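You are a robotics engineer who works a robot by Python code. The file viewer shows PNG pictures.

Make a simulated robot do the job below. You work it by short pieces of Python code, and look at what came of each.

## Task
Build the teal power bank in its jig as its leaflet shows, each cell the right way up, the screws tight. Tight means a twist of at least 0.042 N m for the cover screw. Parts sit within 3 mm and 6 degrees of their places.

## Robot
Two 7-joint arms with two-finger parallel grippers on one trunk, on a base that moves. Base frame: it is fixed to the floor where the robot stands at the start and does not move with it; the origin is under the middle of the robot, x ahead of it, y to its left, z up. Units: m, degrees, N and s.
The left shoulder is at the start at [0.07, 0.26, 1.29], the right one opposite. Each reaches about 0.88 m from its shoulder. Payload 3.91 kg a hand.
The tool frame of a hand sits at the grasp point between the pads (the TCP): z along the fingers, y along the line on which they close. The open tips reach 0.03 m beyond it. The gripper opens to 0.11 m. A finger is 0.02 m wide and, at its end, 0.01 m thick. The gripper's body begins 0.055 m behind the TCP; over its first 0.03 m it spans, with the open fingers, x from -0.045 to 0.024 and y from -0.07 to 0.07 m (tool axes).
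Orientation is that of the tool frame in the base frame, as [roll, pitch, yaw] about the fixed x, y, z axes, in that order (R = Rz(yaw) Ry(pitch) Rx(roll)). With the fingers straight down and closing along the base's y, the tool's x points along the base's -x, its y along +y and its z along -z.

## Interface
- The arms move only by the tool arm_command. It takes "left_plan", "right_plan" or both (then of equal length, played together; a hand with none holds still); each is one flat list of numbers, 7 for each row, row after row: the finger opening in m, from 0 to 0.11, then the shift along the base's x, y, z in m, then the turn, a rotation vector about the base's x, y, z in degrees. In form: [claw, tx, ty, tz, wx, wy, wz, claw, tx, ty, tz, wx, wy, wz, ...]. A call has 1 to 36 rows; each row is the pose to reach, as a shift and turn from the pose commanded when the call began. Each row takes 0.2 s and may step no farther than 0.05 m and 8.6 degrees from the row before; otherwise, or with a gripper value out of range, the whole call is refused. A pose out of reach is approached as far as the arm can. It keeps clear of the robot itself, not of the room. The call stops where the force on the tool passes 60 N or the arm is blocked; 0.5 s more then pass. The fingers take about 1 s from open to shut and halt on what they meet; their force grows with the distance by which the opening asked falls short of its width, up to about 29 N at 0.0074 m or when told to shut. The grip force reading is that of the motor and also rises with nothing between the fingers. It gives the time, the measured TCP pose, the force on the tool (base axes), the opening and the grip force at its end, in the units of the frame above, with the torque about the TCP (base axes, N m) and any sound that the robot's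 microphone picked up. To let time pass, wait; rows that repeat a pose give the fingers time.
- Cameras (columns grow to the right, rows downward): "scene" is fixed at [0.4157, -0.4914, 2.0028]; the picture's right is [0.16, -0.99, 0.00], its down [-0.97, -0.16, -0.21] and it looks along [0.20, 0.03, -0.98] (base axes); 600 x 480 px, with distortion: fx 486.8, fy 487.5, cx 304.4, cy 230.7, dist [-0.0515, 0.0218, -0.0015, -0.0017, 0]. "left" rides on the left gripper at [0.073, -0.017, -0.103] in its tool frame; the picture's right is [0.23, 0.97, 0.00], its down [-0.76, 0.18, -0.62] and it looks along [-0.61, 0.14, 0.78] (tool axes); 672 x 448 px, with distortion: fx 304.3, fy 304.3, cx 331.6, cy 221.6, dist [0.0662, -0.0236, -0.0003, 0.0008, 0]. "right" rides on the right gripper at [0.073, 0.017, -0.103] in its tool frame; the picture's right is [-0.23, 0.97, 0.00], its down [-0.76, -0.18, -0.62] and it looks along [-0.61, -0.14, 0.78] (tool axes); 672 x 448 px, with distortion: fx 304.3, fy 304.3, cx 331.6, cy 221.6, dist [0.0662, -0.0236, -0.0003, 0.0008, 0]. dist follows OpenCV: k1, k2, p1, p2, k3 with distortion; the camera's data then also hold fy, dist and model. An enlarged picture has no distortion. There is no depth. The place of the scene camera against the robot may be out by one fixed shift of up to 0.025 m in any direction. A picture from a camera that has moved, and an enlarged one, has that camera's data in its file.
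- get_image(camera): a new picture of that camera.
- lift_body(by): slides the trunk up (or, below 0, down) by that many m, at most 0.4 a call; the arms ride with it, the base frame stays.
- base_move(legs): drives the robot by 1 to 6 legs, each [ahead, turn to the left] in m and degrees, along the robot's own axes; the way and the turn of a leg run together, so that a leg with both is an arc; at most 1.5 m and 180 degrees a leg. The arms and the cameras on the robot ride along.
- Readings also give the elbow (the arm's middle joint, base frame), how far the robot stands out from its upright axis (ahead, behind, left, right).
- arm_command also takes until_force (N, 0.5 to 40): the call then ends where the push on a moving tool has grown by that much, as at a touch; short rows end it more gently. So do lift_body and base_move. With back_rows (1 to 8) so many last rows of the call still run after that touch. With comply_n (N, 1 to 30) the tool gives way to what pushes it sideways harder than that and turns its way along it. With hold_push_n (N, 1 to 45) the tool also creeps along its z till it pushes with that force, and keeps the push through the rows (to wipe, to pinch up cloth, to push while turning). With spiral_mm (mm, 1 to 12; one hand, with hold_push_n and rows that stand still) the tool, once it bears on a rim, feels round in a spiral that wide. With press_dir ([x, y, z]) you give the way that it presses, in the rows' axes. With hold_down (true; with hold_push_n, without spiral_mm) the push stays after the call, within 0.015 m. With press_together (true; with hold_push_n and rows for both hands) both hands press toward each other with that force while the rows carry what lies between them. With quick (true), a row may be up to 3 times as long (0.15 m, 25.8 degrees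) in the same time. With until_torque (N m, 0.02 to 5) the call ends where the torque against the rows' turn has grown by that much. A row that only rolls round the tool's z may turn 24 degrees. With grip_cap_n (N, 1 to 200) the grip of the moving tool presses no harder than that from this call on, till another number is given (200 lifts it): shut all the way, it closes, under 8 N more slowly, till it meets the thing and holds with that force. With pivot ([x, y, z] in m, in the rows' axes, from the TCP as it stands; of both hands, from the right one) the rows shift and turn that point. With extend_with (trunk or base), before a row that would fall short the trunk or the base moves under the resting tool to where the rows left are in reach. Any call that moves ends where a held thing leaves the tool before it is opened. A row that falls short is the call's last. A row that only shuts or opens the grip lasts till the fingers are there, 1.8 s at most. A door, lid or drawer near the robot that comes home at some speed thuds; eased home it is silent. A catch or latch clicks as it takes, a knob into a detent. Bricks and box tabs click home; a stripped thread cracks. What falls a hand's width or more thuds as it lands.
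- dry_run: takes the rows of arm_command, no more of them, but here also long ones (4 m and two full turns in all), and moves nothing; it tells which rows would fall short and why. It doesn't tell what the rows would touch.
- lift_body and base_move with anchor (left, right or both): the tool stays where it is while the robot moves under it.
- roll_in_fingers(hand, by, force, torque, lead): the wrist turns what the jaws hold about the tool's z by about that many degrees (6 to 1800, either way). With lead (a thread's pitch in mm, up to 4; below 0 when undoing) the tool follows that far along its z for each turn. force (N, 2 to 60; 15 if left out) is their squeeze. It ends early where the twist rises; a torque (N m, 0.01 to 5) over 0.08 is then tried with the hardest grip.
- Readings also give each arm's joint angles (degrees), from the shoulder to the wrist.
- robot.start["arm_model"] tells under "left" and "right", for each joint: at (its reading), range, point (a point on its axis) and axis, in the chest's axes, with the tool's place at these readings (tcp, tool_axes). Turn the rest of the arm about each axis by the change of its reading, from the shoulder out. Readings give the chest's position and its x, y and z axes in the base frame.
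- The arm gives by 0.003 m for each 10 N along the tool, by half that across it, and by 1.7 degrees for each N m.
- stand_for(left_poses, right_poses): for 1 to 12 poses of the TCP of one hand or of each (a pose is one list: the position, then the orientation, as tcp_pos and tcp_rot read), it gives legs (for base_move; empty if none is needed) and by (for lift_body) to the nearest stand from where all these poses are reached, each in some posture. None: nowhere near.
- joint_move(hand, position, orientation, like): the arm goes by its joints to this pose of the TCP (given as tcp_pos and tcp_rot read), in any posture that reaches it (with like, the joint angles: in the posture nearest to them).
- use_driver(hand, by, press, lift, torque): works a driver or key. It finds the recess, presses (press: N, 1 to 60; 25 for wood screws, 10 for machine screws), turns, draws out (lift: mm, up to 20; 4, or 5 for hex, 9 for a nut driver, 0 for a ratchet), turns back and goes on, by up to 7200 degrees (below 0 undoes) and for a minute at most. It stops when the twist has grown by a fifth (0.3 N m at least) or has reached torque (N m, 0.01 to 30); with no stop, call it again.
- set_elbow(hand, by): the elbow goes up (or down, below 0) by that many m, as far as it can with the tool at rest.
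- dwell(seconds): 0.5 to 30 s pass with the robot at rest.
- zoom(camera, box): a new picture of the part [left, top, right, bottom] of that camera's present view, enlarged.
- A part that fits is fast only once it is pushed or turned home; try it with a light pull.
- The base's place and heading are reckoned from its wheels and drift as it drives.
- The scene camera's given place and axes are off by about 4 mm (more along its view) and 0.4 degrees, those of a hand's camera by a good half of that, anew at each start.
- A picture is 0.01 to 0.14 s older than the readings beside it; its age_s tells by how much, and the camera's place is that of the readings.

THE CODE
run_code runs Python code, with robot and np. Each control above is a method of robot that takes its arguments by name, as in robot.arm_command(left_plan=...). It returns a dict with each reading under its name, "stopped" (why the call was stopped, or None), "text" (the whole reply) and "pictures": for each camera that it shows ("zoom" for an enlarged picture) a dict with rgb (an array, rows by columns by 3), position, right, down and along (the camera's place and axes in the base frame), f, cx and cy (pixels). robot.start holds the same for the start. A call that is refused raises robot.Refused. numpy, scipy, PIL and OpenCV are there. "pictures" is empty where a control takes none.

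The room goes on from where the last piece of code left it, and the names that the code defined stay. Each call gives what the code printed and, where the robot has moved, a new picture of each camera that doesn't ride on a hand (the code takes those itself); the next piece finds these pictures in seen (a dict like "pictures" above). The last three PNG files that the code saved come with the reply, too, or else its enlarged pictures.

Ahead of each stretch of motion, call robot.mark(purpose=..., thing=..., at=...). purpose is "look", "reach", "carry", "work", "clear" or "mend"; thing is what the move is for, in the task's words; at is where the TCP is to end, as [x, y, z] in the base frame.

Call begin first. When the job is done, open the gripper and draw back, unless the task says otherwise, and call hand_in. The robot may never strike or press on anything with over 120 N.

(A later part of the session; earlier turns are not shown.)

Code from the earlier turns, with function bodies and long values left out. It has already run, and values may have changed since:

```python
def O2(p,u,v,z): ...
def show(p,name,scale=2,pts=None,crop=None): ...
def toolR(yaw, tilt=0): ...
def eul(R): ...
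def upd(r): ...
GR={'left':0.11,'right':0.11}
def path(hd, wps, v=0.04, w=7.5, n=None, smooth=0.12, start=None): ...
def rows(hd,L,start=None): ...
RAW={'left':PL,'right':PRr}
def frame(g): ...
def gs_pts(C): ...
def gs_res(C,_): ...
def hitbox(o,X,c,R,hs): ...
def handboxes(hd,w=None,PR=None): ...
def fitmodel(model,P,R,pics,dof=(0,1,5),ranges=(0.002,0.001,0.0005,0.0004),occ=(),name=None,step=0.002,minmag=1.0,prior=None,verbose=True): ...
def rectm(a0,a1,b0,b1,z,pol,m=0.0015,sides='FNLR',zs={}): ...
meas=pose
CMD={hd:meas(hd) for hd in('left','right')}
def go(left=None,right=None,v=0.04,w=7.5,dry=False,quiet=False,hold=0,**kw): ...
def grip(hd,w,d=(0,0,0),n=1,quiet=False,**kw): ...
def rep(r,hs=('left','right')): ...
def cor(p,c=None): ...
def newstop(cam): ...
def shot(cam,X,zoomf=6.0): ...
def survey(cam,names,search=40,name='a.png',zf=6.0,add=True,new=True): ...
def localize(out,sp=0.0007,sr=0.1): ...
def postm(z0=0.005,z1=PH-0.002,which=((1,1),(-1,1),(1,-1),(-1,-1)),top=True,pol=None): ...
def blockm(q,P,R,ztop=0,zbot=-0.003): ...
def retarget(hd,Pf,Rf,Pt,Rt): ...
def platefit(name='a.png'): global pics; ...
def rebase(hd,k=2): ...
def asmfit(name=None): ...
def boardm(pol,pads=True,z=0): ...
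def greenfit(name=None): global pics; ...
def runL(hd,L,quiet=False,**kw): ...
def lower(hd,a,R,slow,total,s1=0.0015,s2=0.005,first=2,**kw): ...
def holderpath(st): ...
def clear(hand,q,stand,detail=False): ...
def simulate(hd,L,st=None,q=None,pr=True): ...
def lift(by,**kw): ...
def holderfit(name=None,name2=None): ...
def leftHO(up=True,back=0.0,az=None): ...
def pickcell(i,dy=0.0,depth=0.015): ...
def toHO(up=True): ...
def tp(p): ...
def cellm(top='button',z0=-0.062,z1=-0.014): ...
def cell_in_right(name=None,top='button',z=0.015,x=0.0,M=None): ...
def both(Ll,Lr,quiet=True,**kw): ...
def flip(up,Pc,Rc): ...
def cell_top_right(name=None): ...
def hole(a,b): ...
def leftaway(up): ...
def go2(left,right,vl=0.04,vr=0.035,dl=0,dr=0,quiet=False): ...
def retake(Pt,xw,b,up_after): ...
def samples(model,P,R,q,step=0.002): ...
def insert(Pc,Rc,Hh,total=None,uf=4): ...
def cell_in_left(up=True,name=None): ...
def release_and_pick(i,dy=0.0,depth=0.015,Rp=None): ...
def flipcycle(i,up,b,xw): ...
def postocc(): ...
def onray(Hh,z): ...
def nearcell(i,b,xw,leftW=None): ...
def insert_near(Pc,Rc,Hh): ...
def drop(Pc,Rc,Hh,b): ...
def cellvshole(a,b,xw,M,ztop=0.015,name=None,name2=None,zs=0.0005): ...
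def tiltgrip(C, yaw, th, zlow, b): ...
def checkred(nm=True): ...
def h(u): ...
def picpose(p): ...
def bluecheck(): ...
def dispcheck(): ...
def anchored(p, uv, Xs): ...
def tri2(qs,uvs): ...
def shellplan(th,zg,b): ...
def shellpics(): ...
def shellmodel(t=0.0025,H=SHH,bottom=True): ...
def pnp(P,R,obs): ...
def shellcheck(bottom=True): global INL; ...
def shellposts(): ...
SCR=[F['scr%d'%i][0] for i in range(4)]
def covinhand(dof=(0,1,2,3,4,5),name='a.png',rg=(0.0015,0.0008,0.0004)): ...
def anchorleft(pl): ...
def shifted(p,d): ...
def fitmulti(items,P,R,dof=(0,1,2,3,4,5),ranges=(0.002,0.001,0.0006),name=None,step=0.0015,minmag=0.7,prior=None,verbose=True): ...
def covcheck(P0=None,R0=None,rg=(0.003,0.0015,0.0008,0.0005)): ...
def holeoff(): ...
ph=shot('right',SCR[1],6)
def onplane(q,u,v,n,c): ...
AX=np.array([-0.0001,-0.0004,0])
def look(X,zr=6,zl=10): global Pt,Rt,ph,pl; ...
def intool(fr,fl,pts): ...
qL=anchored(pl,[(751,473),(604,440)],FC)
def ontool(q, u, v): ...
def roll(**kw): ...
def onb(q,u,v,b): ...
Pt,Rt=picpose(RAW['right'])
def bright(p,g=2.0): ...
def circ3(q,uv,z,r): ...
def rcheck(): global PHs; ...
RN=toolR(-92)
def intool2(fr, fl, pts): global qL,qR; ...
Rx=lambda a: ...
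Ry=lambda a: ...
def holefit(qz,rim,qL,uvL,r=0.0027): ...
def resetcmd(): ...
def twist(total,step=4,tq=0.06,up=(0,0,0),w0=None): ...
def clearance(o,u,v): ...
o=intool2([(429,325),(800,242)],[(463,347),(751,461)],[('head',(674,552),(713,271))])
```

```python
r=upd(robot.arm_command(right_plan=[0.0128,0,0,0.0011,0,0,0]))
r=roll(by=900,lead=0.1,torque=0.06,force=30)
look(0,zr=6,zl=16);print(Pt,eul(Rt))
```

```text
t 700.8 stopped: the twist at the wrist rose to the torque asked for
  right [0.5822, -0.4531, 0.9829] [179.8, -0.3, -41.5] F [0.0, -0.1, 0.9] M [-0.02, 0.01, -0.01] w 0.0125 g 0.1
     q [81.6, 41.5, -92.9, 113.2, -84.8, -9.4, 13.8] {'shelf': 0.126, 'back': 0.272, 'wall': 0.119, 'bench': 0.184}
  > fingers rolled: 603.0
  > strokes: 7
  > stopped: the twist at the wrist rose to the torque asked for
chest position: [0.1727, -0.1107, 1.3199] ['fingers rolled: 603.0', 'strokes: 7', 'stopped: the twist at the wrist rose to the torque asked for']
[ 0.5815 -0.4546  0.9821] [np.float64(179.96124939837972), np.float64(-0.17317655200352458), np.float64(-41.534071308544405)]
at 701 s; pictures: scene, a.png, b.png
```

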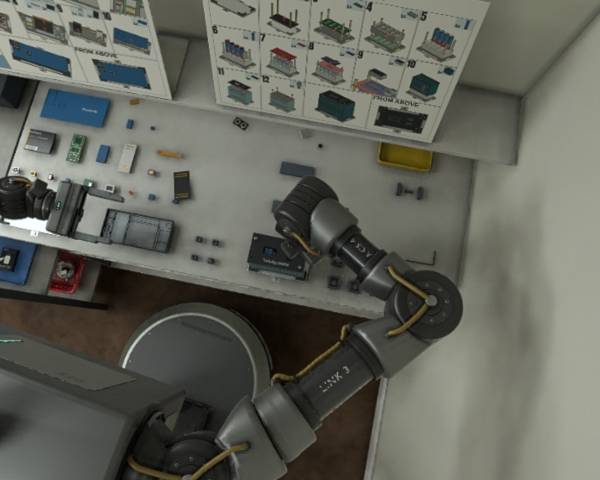

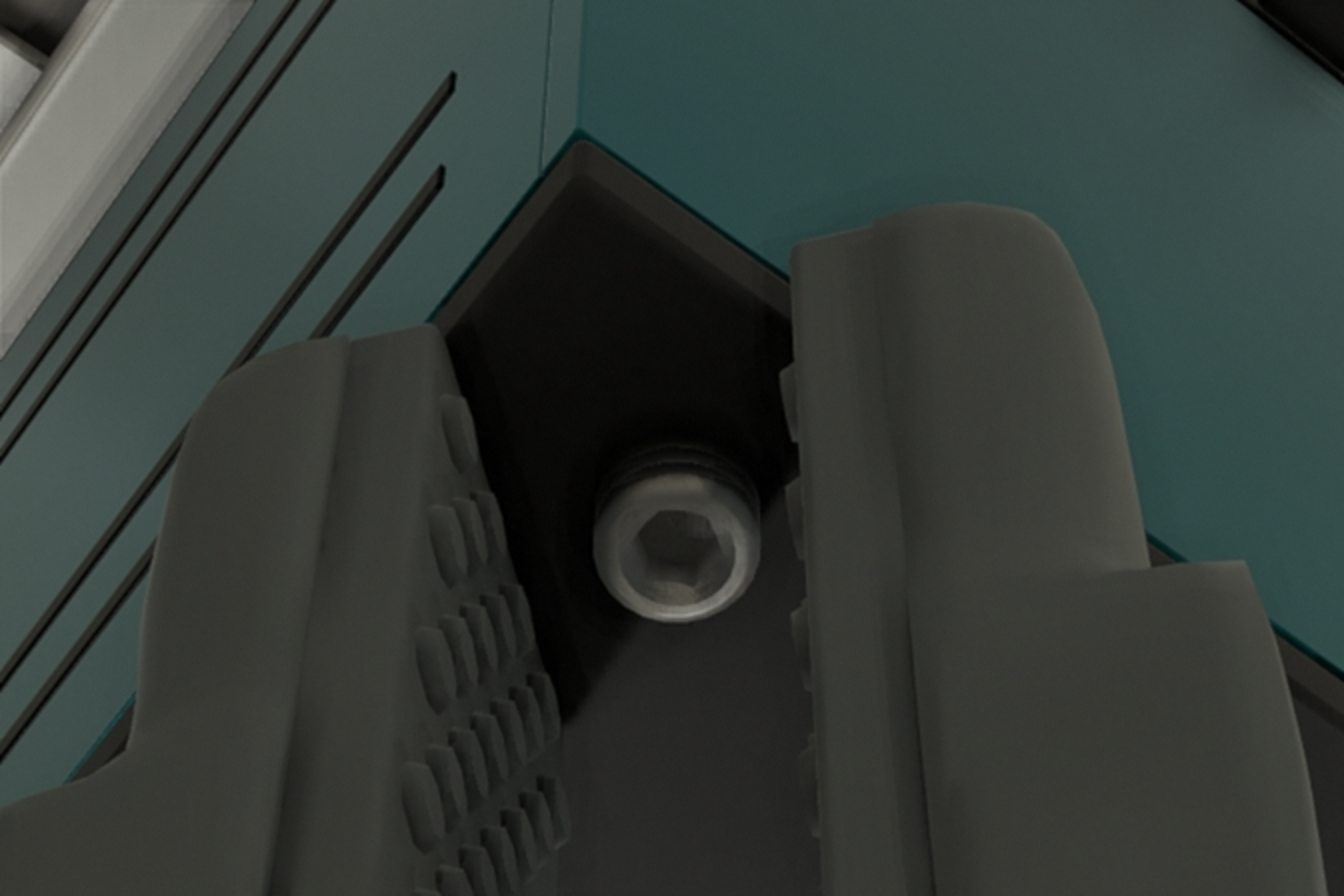

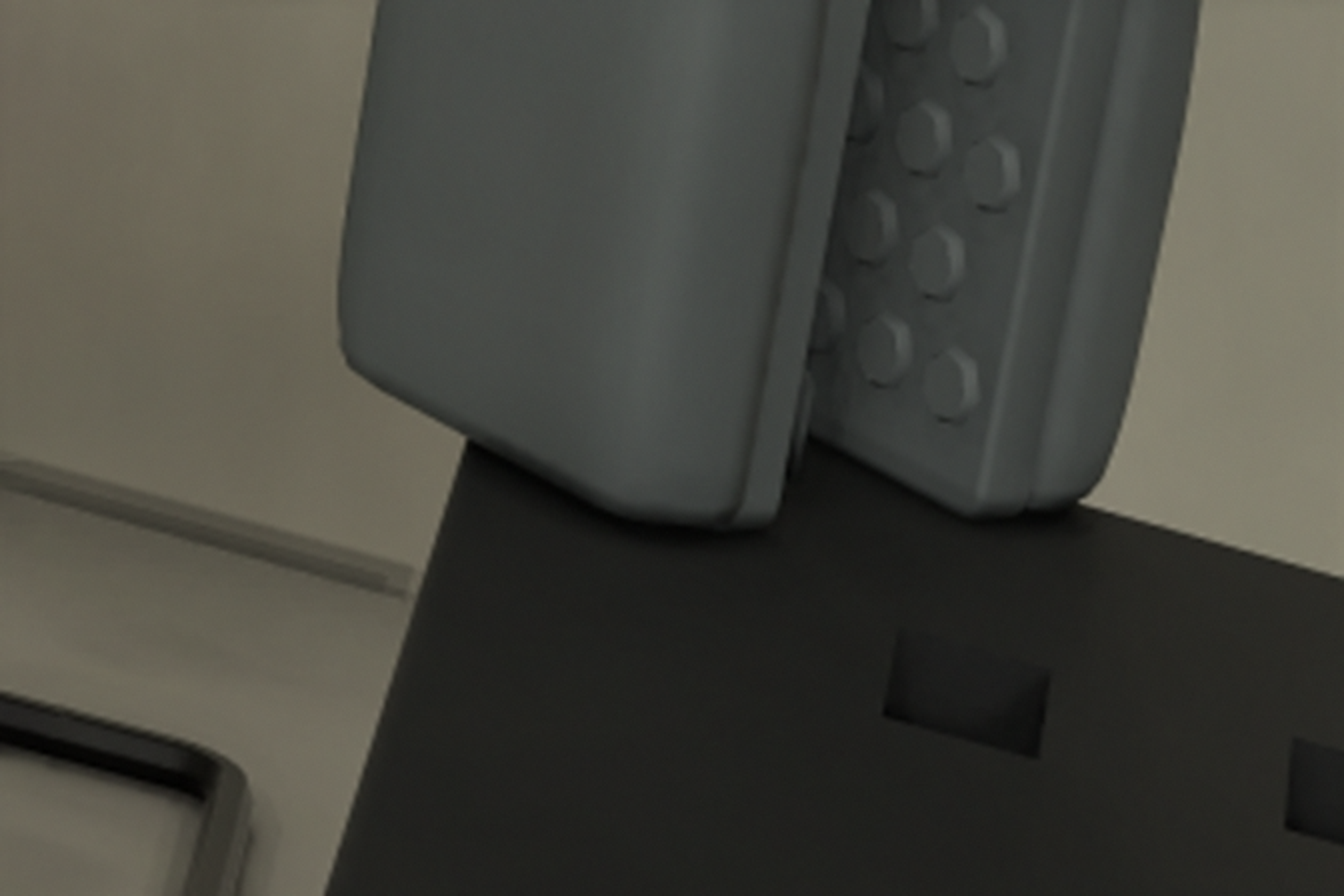

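```python
o=intool2([(437,324),(791,246)],[(777,524),(975,519)],[])
Xh=tri2([qL,cor(ph)],[(718+20,455-86),(677,554)]);o=[Rt.T@(Xh-Pt)-AX];print(o[0]*1e3);clearance(o,718,455)
Cn=onplane(cor(tp(ph)),577,176,(0,0,1),0.031);print(Cn*1e3)
pz=shot('right',Pt+Rt@[0.0,0,0.029],12);im=dict(pz);im['rgb']=bright(pz,3.0);show(im,'a.png',2)
p_=shot('left',Pt+Rt@[0.0,0,0.031],16);p_['rgb']=bright(p_,3.5);show(p_,'b.png',2)
```

```text
corners [[9.86, -7.31, 29.8], [9.89, 6.58, 29.8]]
left shift [0.65 1.69 0.  ]
[-0.3322  0.0943 26.9309]
head over cover 3.51 tips over cover 0.64
[13.9546 -0.7556 31.    ]
at 701 s; pictures: a.png, b.png
```

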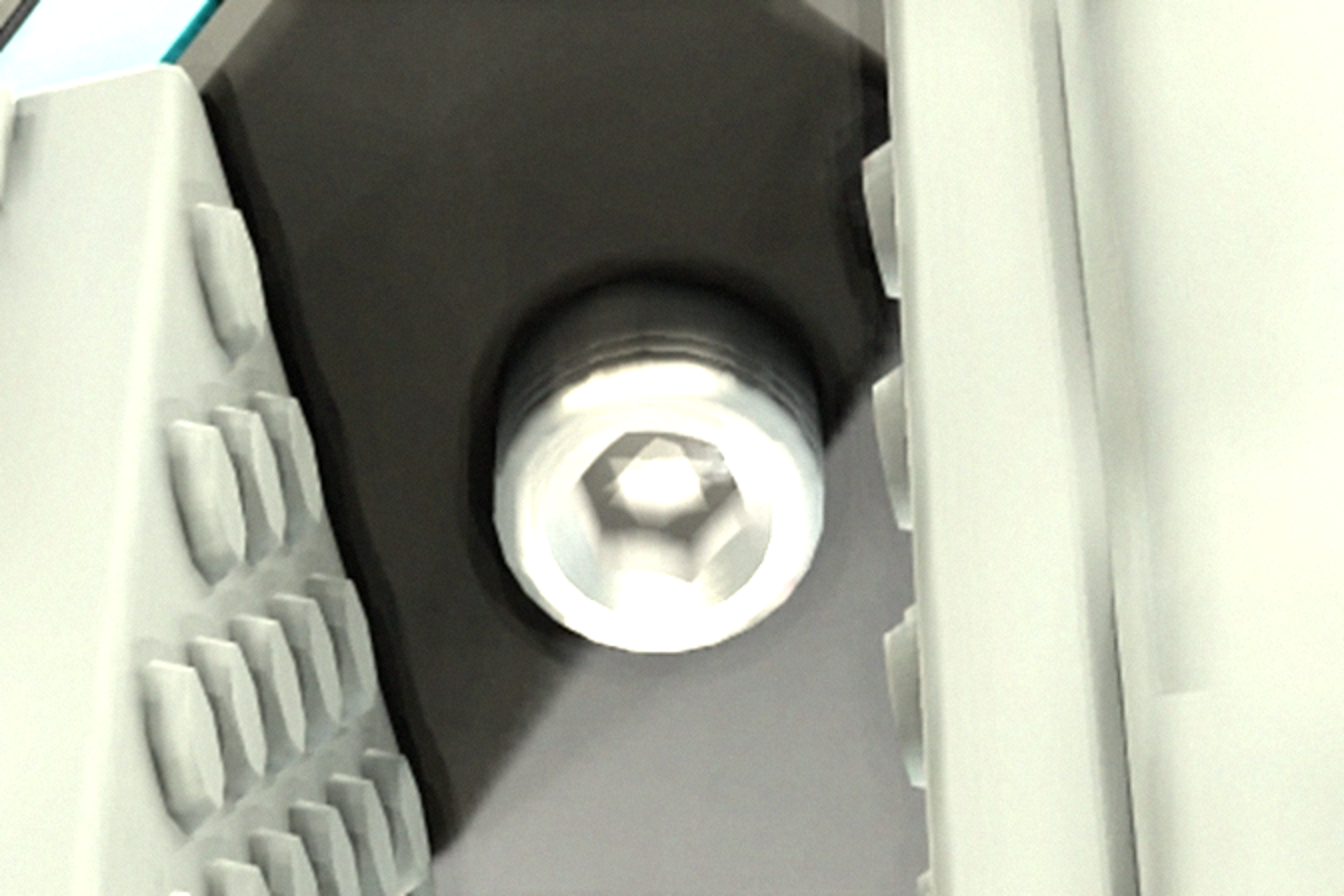

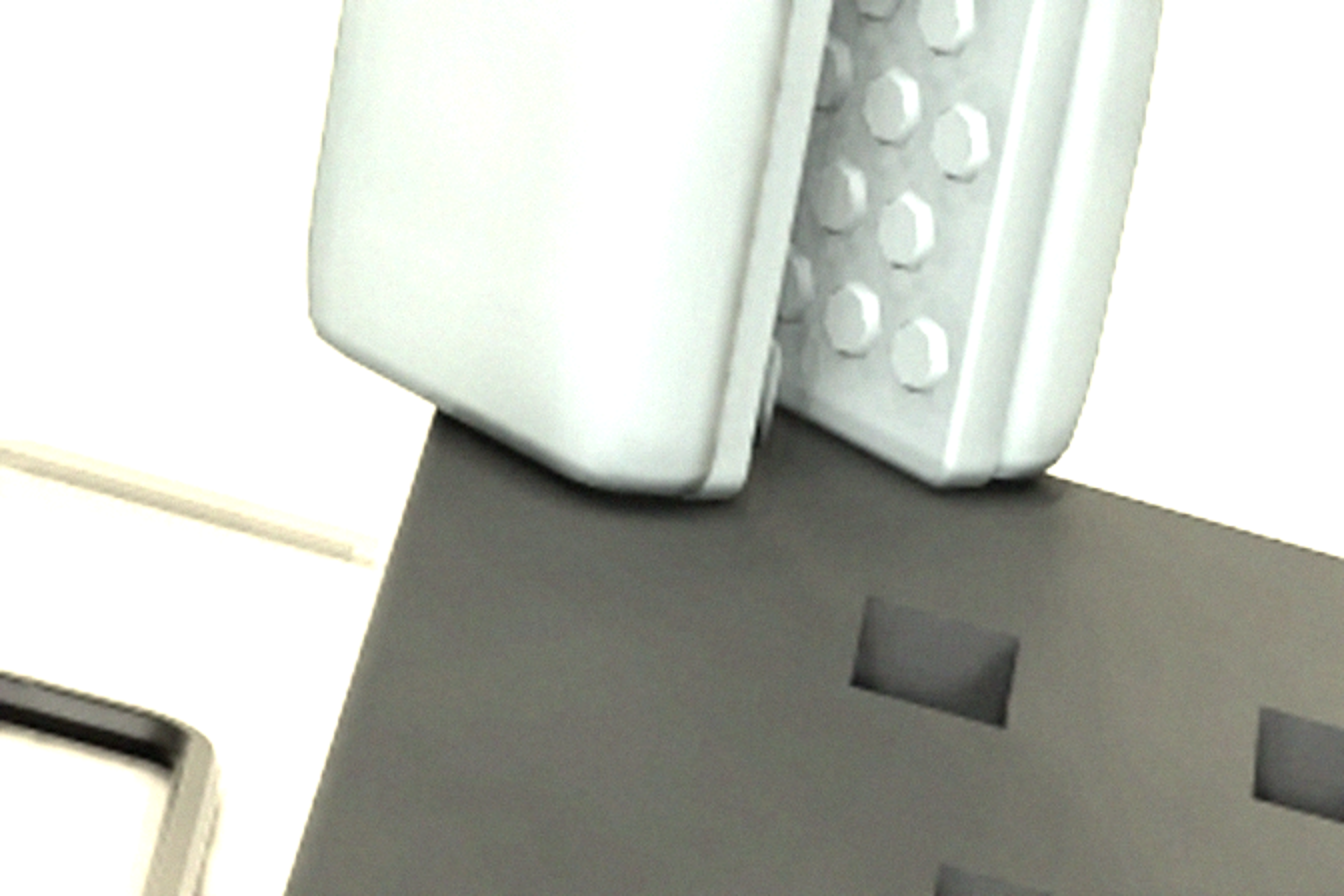

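```python
r=upd(robot.arm_command(right_plan=[0.0125,0,0,0.0012,0,0,0]))
r=roll(by=250,lead=0.1,torque=0.06,force=30)
look(0,zr=6,zl=16);print(Pt,eul(Rt))
```

```text
t 711.5 stopped: the twist at the wrist rose to the torque asked for
  right [0.5813, -0.4547, 0.9833] [179.8, -0.2, -53.1] F [0.2, -0.2, -1.0] M [0.0, 0.0, -0.03] w 0.0119 g 0.1
     q [82.2, 41.4, -93.4, 113.4, -84.7, -8.9, 25.8] {'shelf': 0.138, 'back': 0.284, 'wall': 0.12, 'bench': 0.186}
  > fingers rolled: 2.0
  > strokes: 2
  > stopped: the twist at the wrist rose to the torque asked for
chest position: [0.1727, -0.1108, 1.3194] ['fingers rolled: 2.0', 'strokes: 2', 'stopped: the twist at the wrist rose to the torque asked for']
[ 0.5806 -0.4543  0.9828] [np.float64(179.83935044130627), np.float64(-0.12172873312372497), np.float64(-53.093858228540114)]
at 712 s; pictures: scene, a.png, b.png
```

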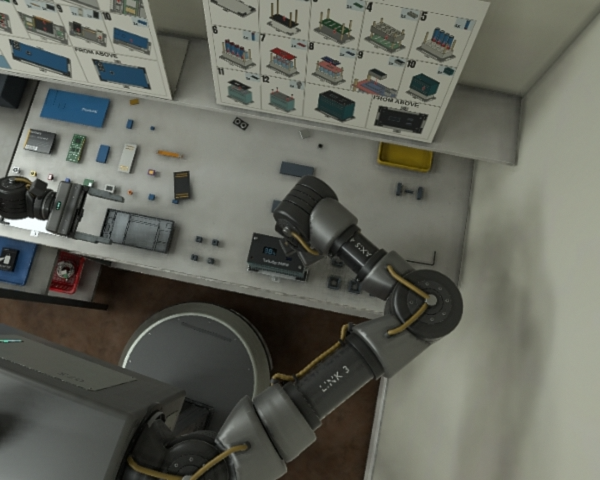

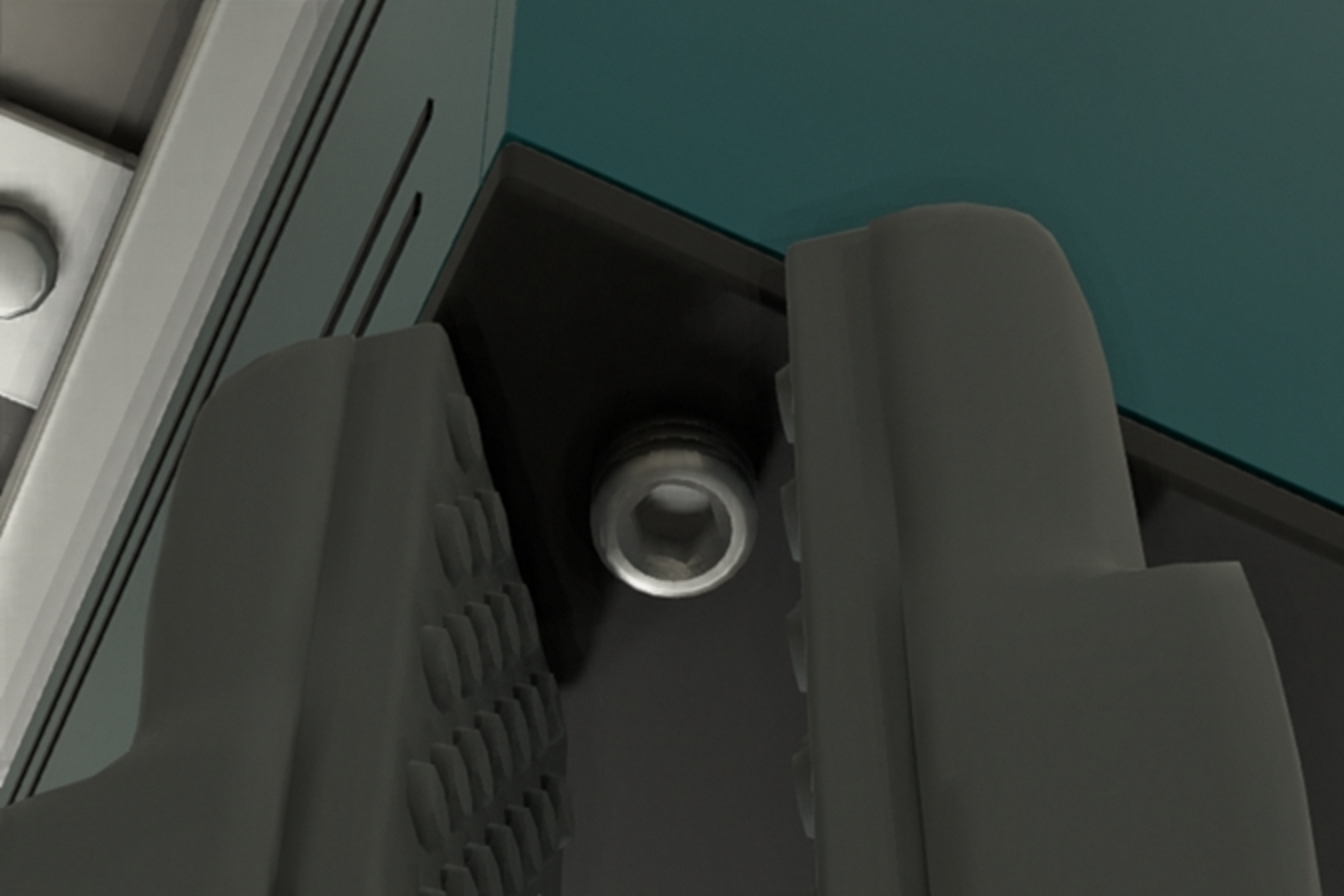

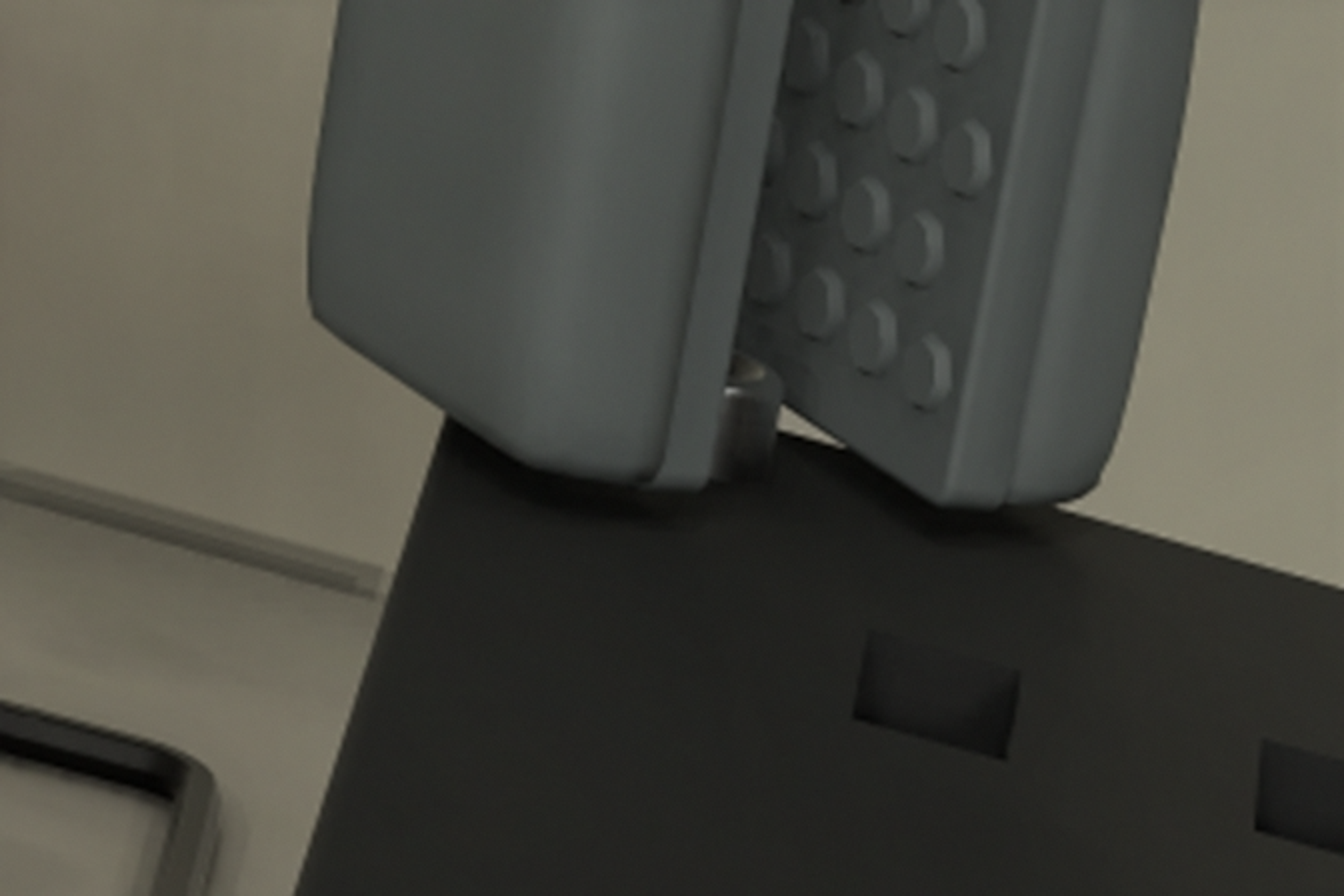

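```python
P,R=meas('right');CMD['right']=(np.array([0.581,-0.4543,0.983]),R);GR['right']=0.0119
S=np.array(SCR[3][:2]);RP=Ry(0.0)@Rx(0.0)@RN
robot.mark(purpose='reach',thing='cover screw',at=[float(S[0]),float(S[1]),0.8945])
L=[(CMD['right'][0]+[0,0,0.006],R,0.0119)]
W=[(CMD['right'][0]+[-0.002,0.01,0.016],toolR(-58),0.016),((0.545,-0.31,1.0),toolR(-82),0.016),((S[0]-0.0008,S[1]-0.008,0.96),RP,0.016),((S[0]-0.0008,S[1],0.93),RP,0.016),((S[0]-0.0008,S[1],0.902),RP,0.016)]
L+=path('right',W,0.04,start=L[-1][:2]);L+=[L[-1]]
for p_,R_,g_ in L: print(p_.round(4),round(eul(R_)[2]),round(g_,4))
print(robot.dry_run(right_plan=rows('right',L,CMD['right']))['text'])
runL('right',L)
look(0,zr=6,zl=11);print(Pt,eul(Rt))
show(RAW['right'],'c.png',2)
```

```text
[ 0.581  -0.4543  0.989 ] -53 0.0119
[ 0.5803 -0.4507  0.9926] -55 0.0134
[ 0.5756 -0.4313  0.9978] -60 0.016
[ 0.567  -0.397   0.9994] -66 0.016
[ 0.5578 -0.3606  0.9996] -73 0.016
[ 0.5487 -0.3246  0.9986] -79 0.016
[ 0.5406 -0.2912  0.9876] -85 0.016
[ 0.5337 -0.2612  0.9674] -90 0.016
[ 0.5304 -0.2428  0.9386] -92 0.016
[ 0.5302 -0.2388  0.9114] -92 0.016
[ 0.5302 -0.2388  0.902 ] -92 0.016
[ 0.5302 -0.2388  0.902 ] -92 0.016
every row is in reach
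right meas-cmd [ 0.59 -0.33  0.4  -0.09  0.2   0.4 ]
t 714.4 stopped: None
  right [0.5308, -0.2391, 0.9024] [179.8, -0.1, -91.6] F [0.5, -0.4, 0.2] M [-0.02, 0.02, -0.01] w 0.016 g 0.0
     q [82.2, 6.2, -116.1, 111.8, -67.6, -16.9, 96.5] {'shelf': 0.164, 'back': 0.31, 'wall': 0.323, 'bench': 0.105}
[ 0.5308 -0.2385  0.9021] [np.float64(-179.9246787460837), np.float64(0.04389361840903416), np.float64(-91.60591536350789)]
at 714 s; pictures: scene, a.png, b.png, c.png
```

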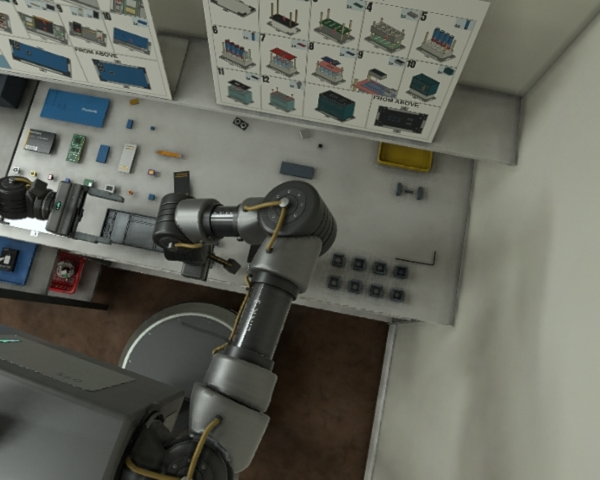

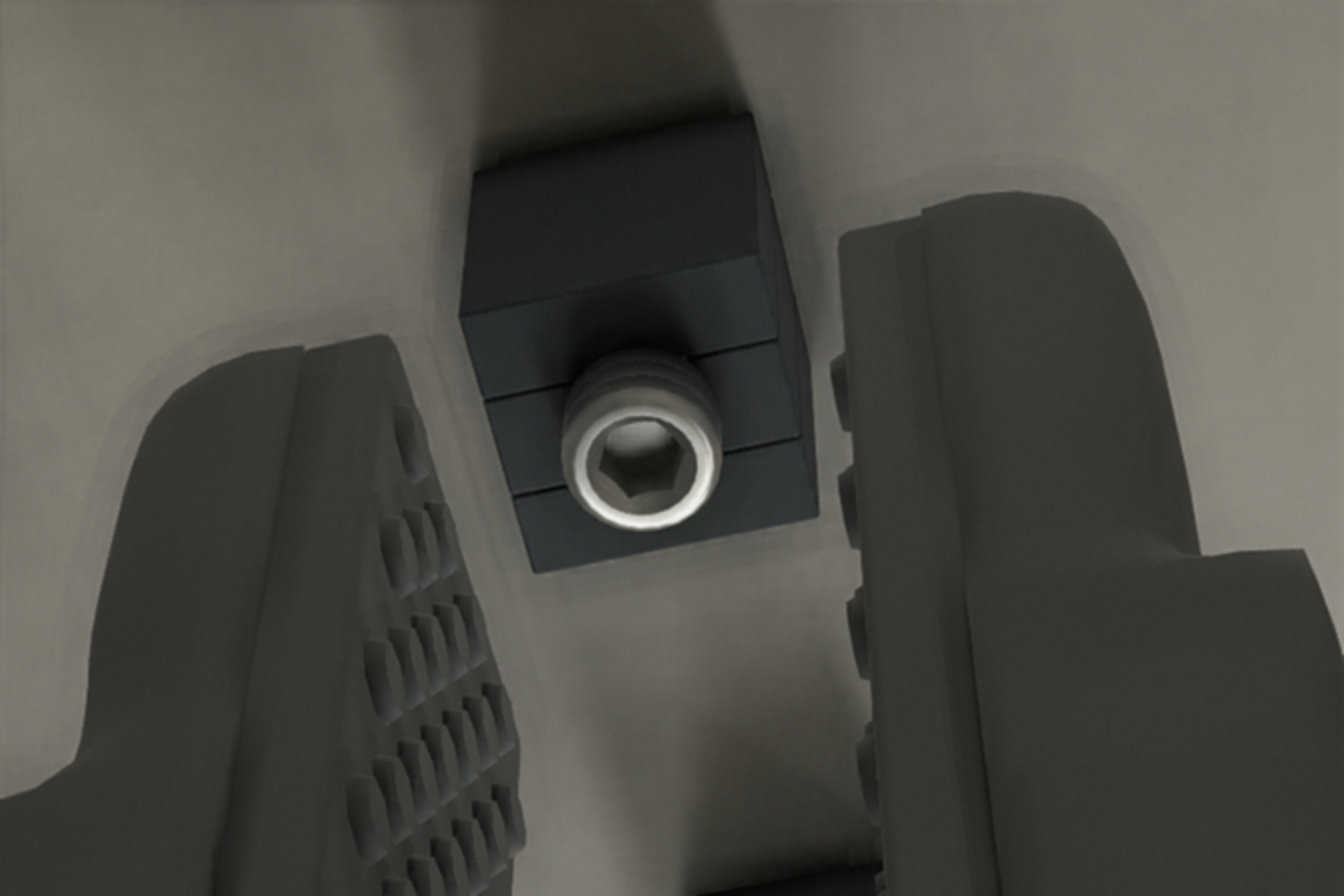

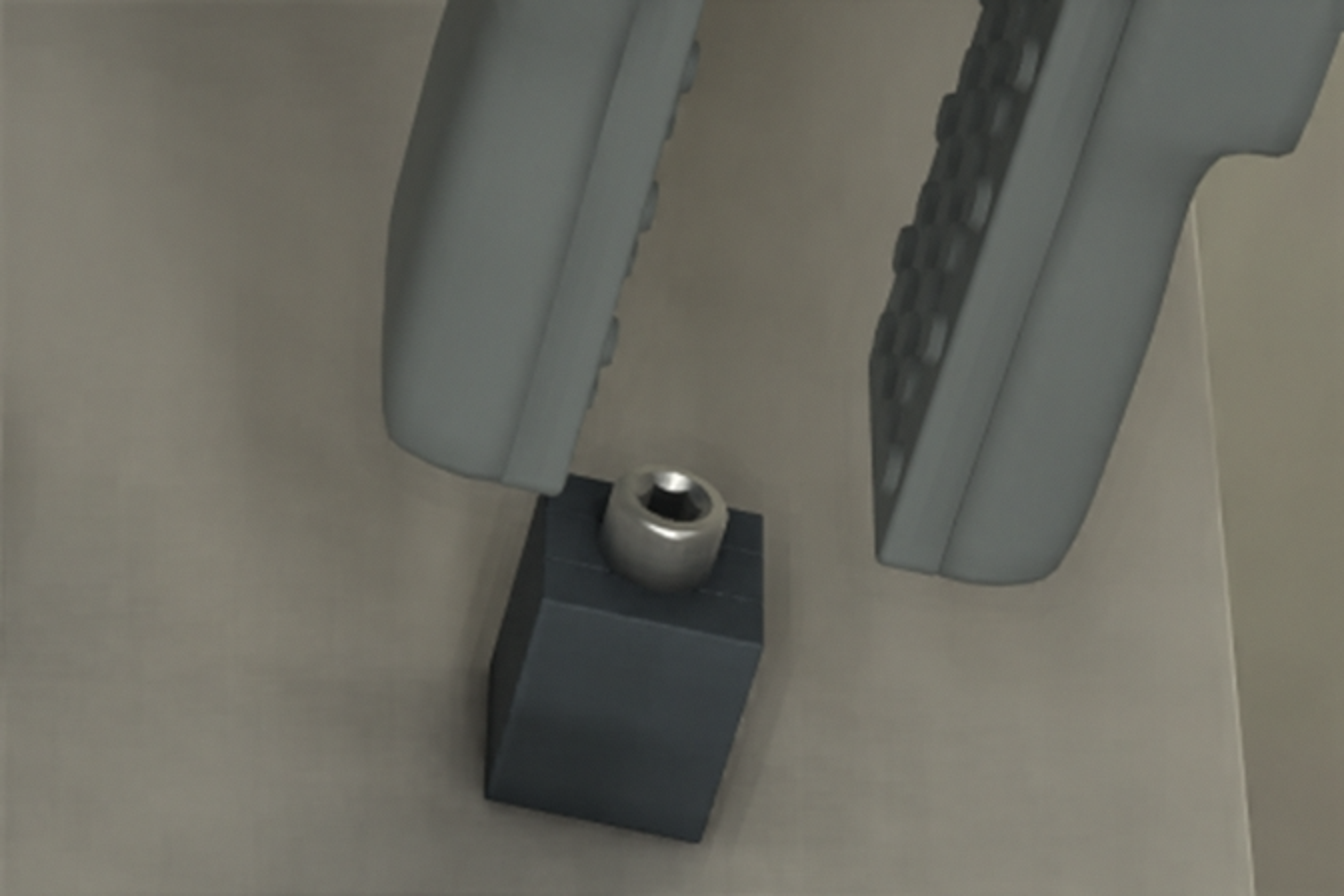

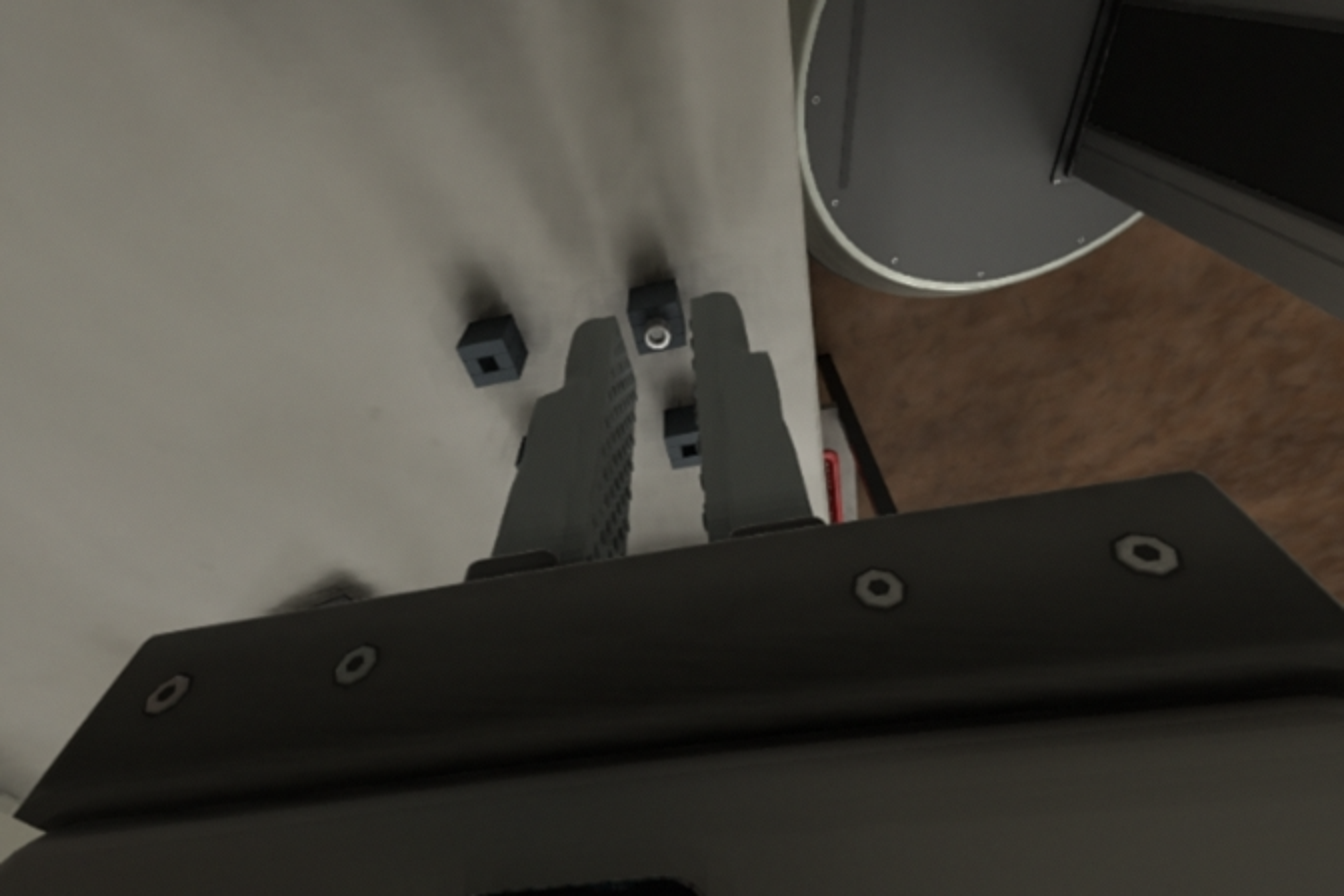

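```python
o=intool2([(388,335),(839,235)],[(560,495),(877,561)],[('head',(642,462),(672,496)),('bc',(534,574),(542,600))])
```

```text
corners [[9.85, -9.27, 29.8], [9.91, 8.43, 29.8]]
left shift [2.46 3.3  0.  ]
head [-0.29 -1.35 34.85]
bc [-6.64 -7.67 38.92]
at 714 s; pictures: none, as the robot has not moved
```

```python
P0=CMD['right'][0]
go(right=[(P0+[0.0010,0.0002,-0.0067],RP,0.0145)],v=0.01,hold=1)
look(0,zr=6,zl=12);print(Pt,eul(Rt))
```

```text
right meas-cmd [ 1.69 -0.23 -0.2  -0.09  0.2   0.4 ]
t 715.4 stopped: None
  right [0.5329, -0.2388, 0.8951] [179.8, -0.1, -91.6] F [-0.5, -0.1, 0.6] M [-0.03, -0.07, -0.05] w 0.0151 g 0.0
     q [81.3, 6.1, -116.4, 110.4, -67.1, -17.3, 95.4] {'shelf': 0.165, 'back': 0.311, 'wall': 0.323, 'bench': 0.098}
[ 0.5305 -0.238   0.894 ] [np.float64(-179.95069664727228), np.float64(0.022348425839767337), np.float64(-91.72136909435628)]
at 715 s; pictures: scene, a.png, b.png
```

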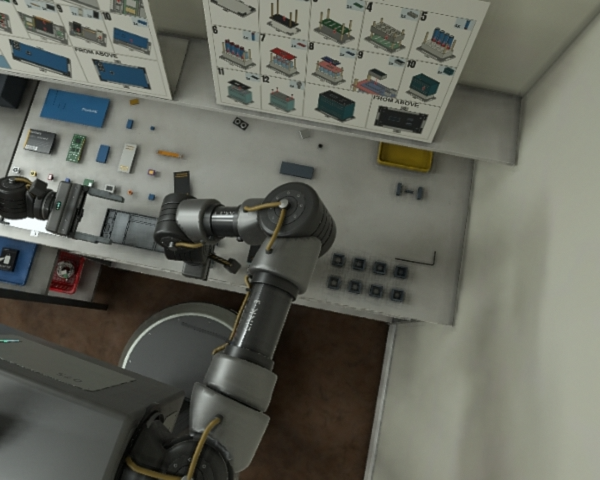

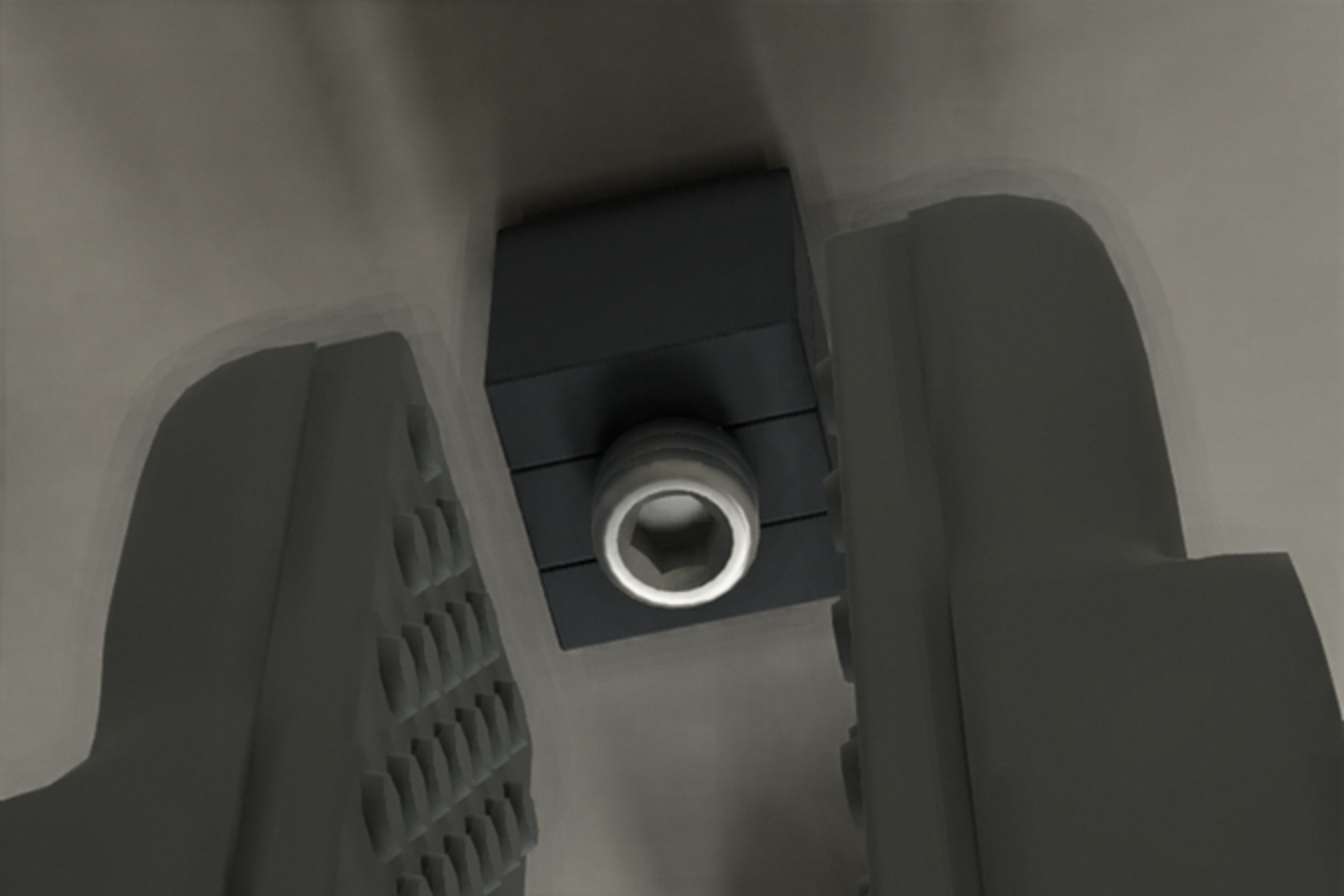

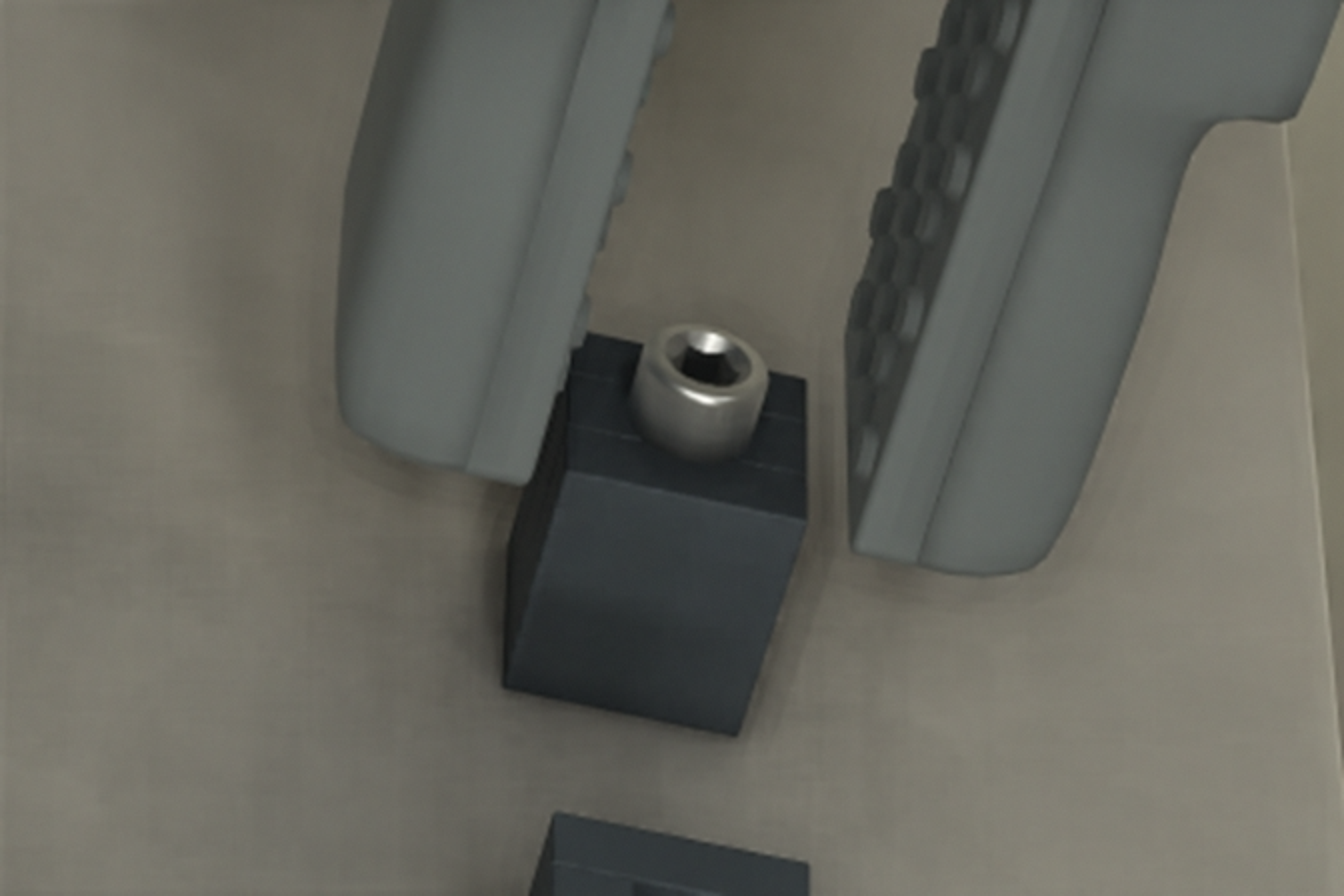

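```python
o=intool2([(403,331),(827,238)],[(526,485),(852,550)],[('head',(677,540),(709,362)),('bc',(562,650),(568,472))])
if abs(o[0][0])<0.0007 and abs(o[0][1])<0.0007 and 0.0267<o[0][2]<0.0281:
    r=grip('right',0.001);look(0,zr=6,zl=12)
```

```text
corners [[9.88, -8.66, 29.8], [9.89, 7.97, 29.8]]
left shift [0.65 3.82 0.  ]
head [ 0.05  0.28 27.28]
bc [-6.12 -6.02 31.28]
t 716.2 stopped: None
  right [0.5318, -0.2393, 0.8949] [179.8, -0.1, -91.6] F [0.0, 0.9, -0.2] M [0.0, -0.03, -0.01] w 0.0055 g 29.1
     q [81.4, 6.1, -116.4, 110.5, -67.2, -17.2, 95.5] {'shelf': 0.165, 'back': 0.311, 'wall': 0.323, 'bench': 0.098}
at 716 s; pictures: scene, a.png, b.png
```

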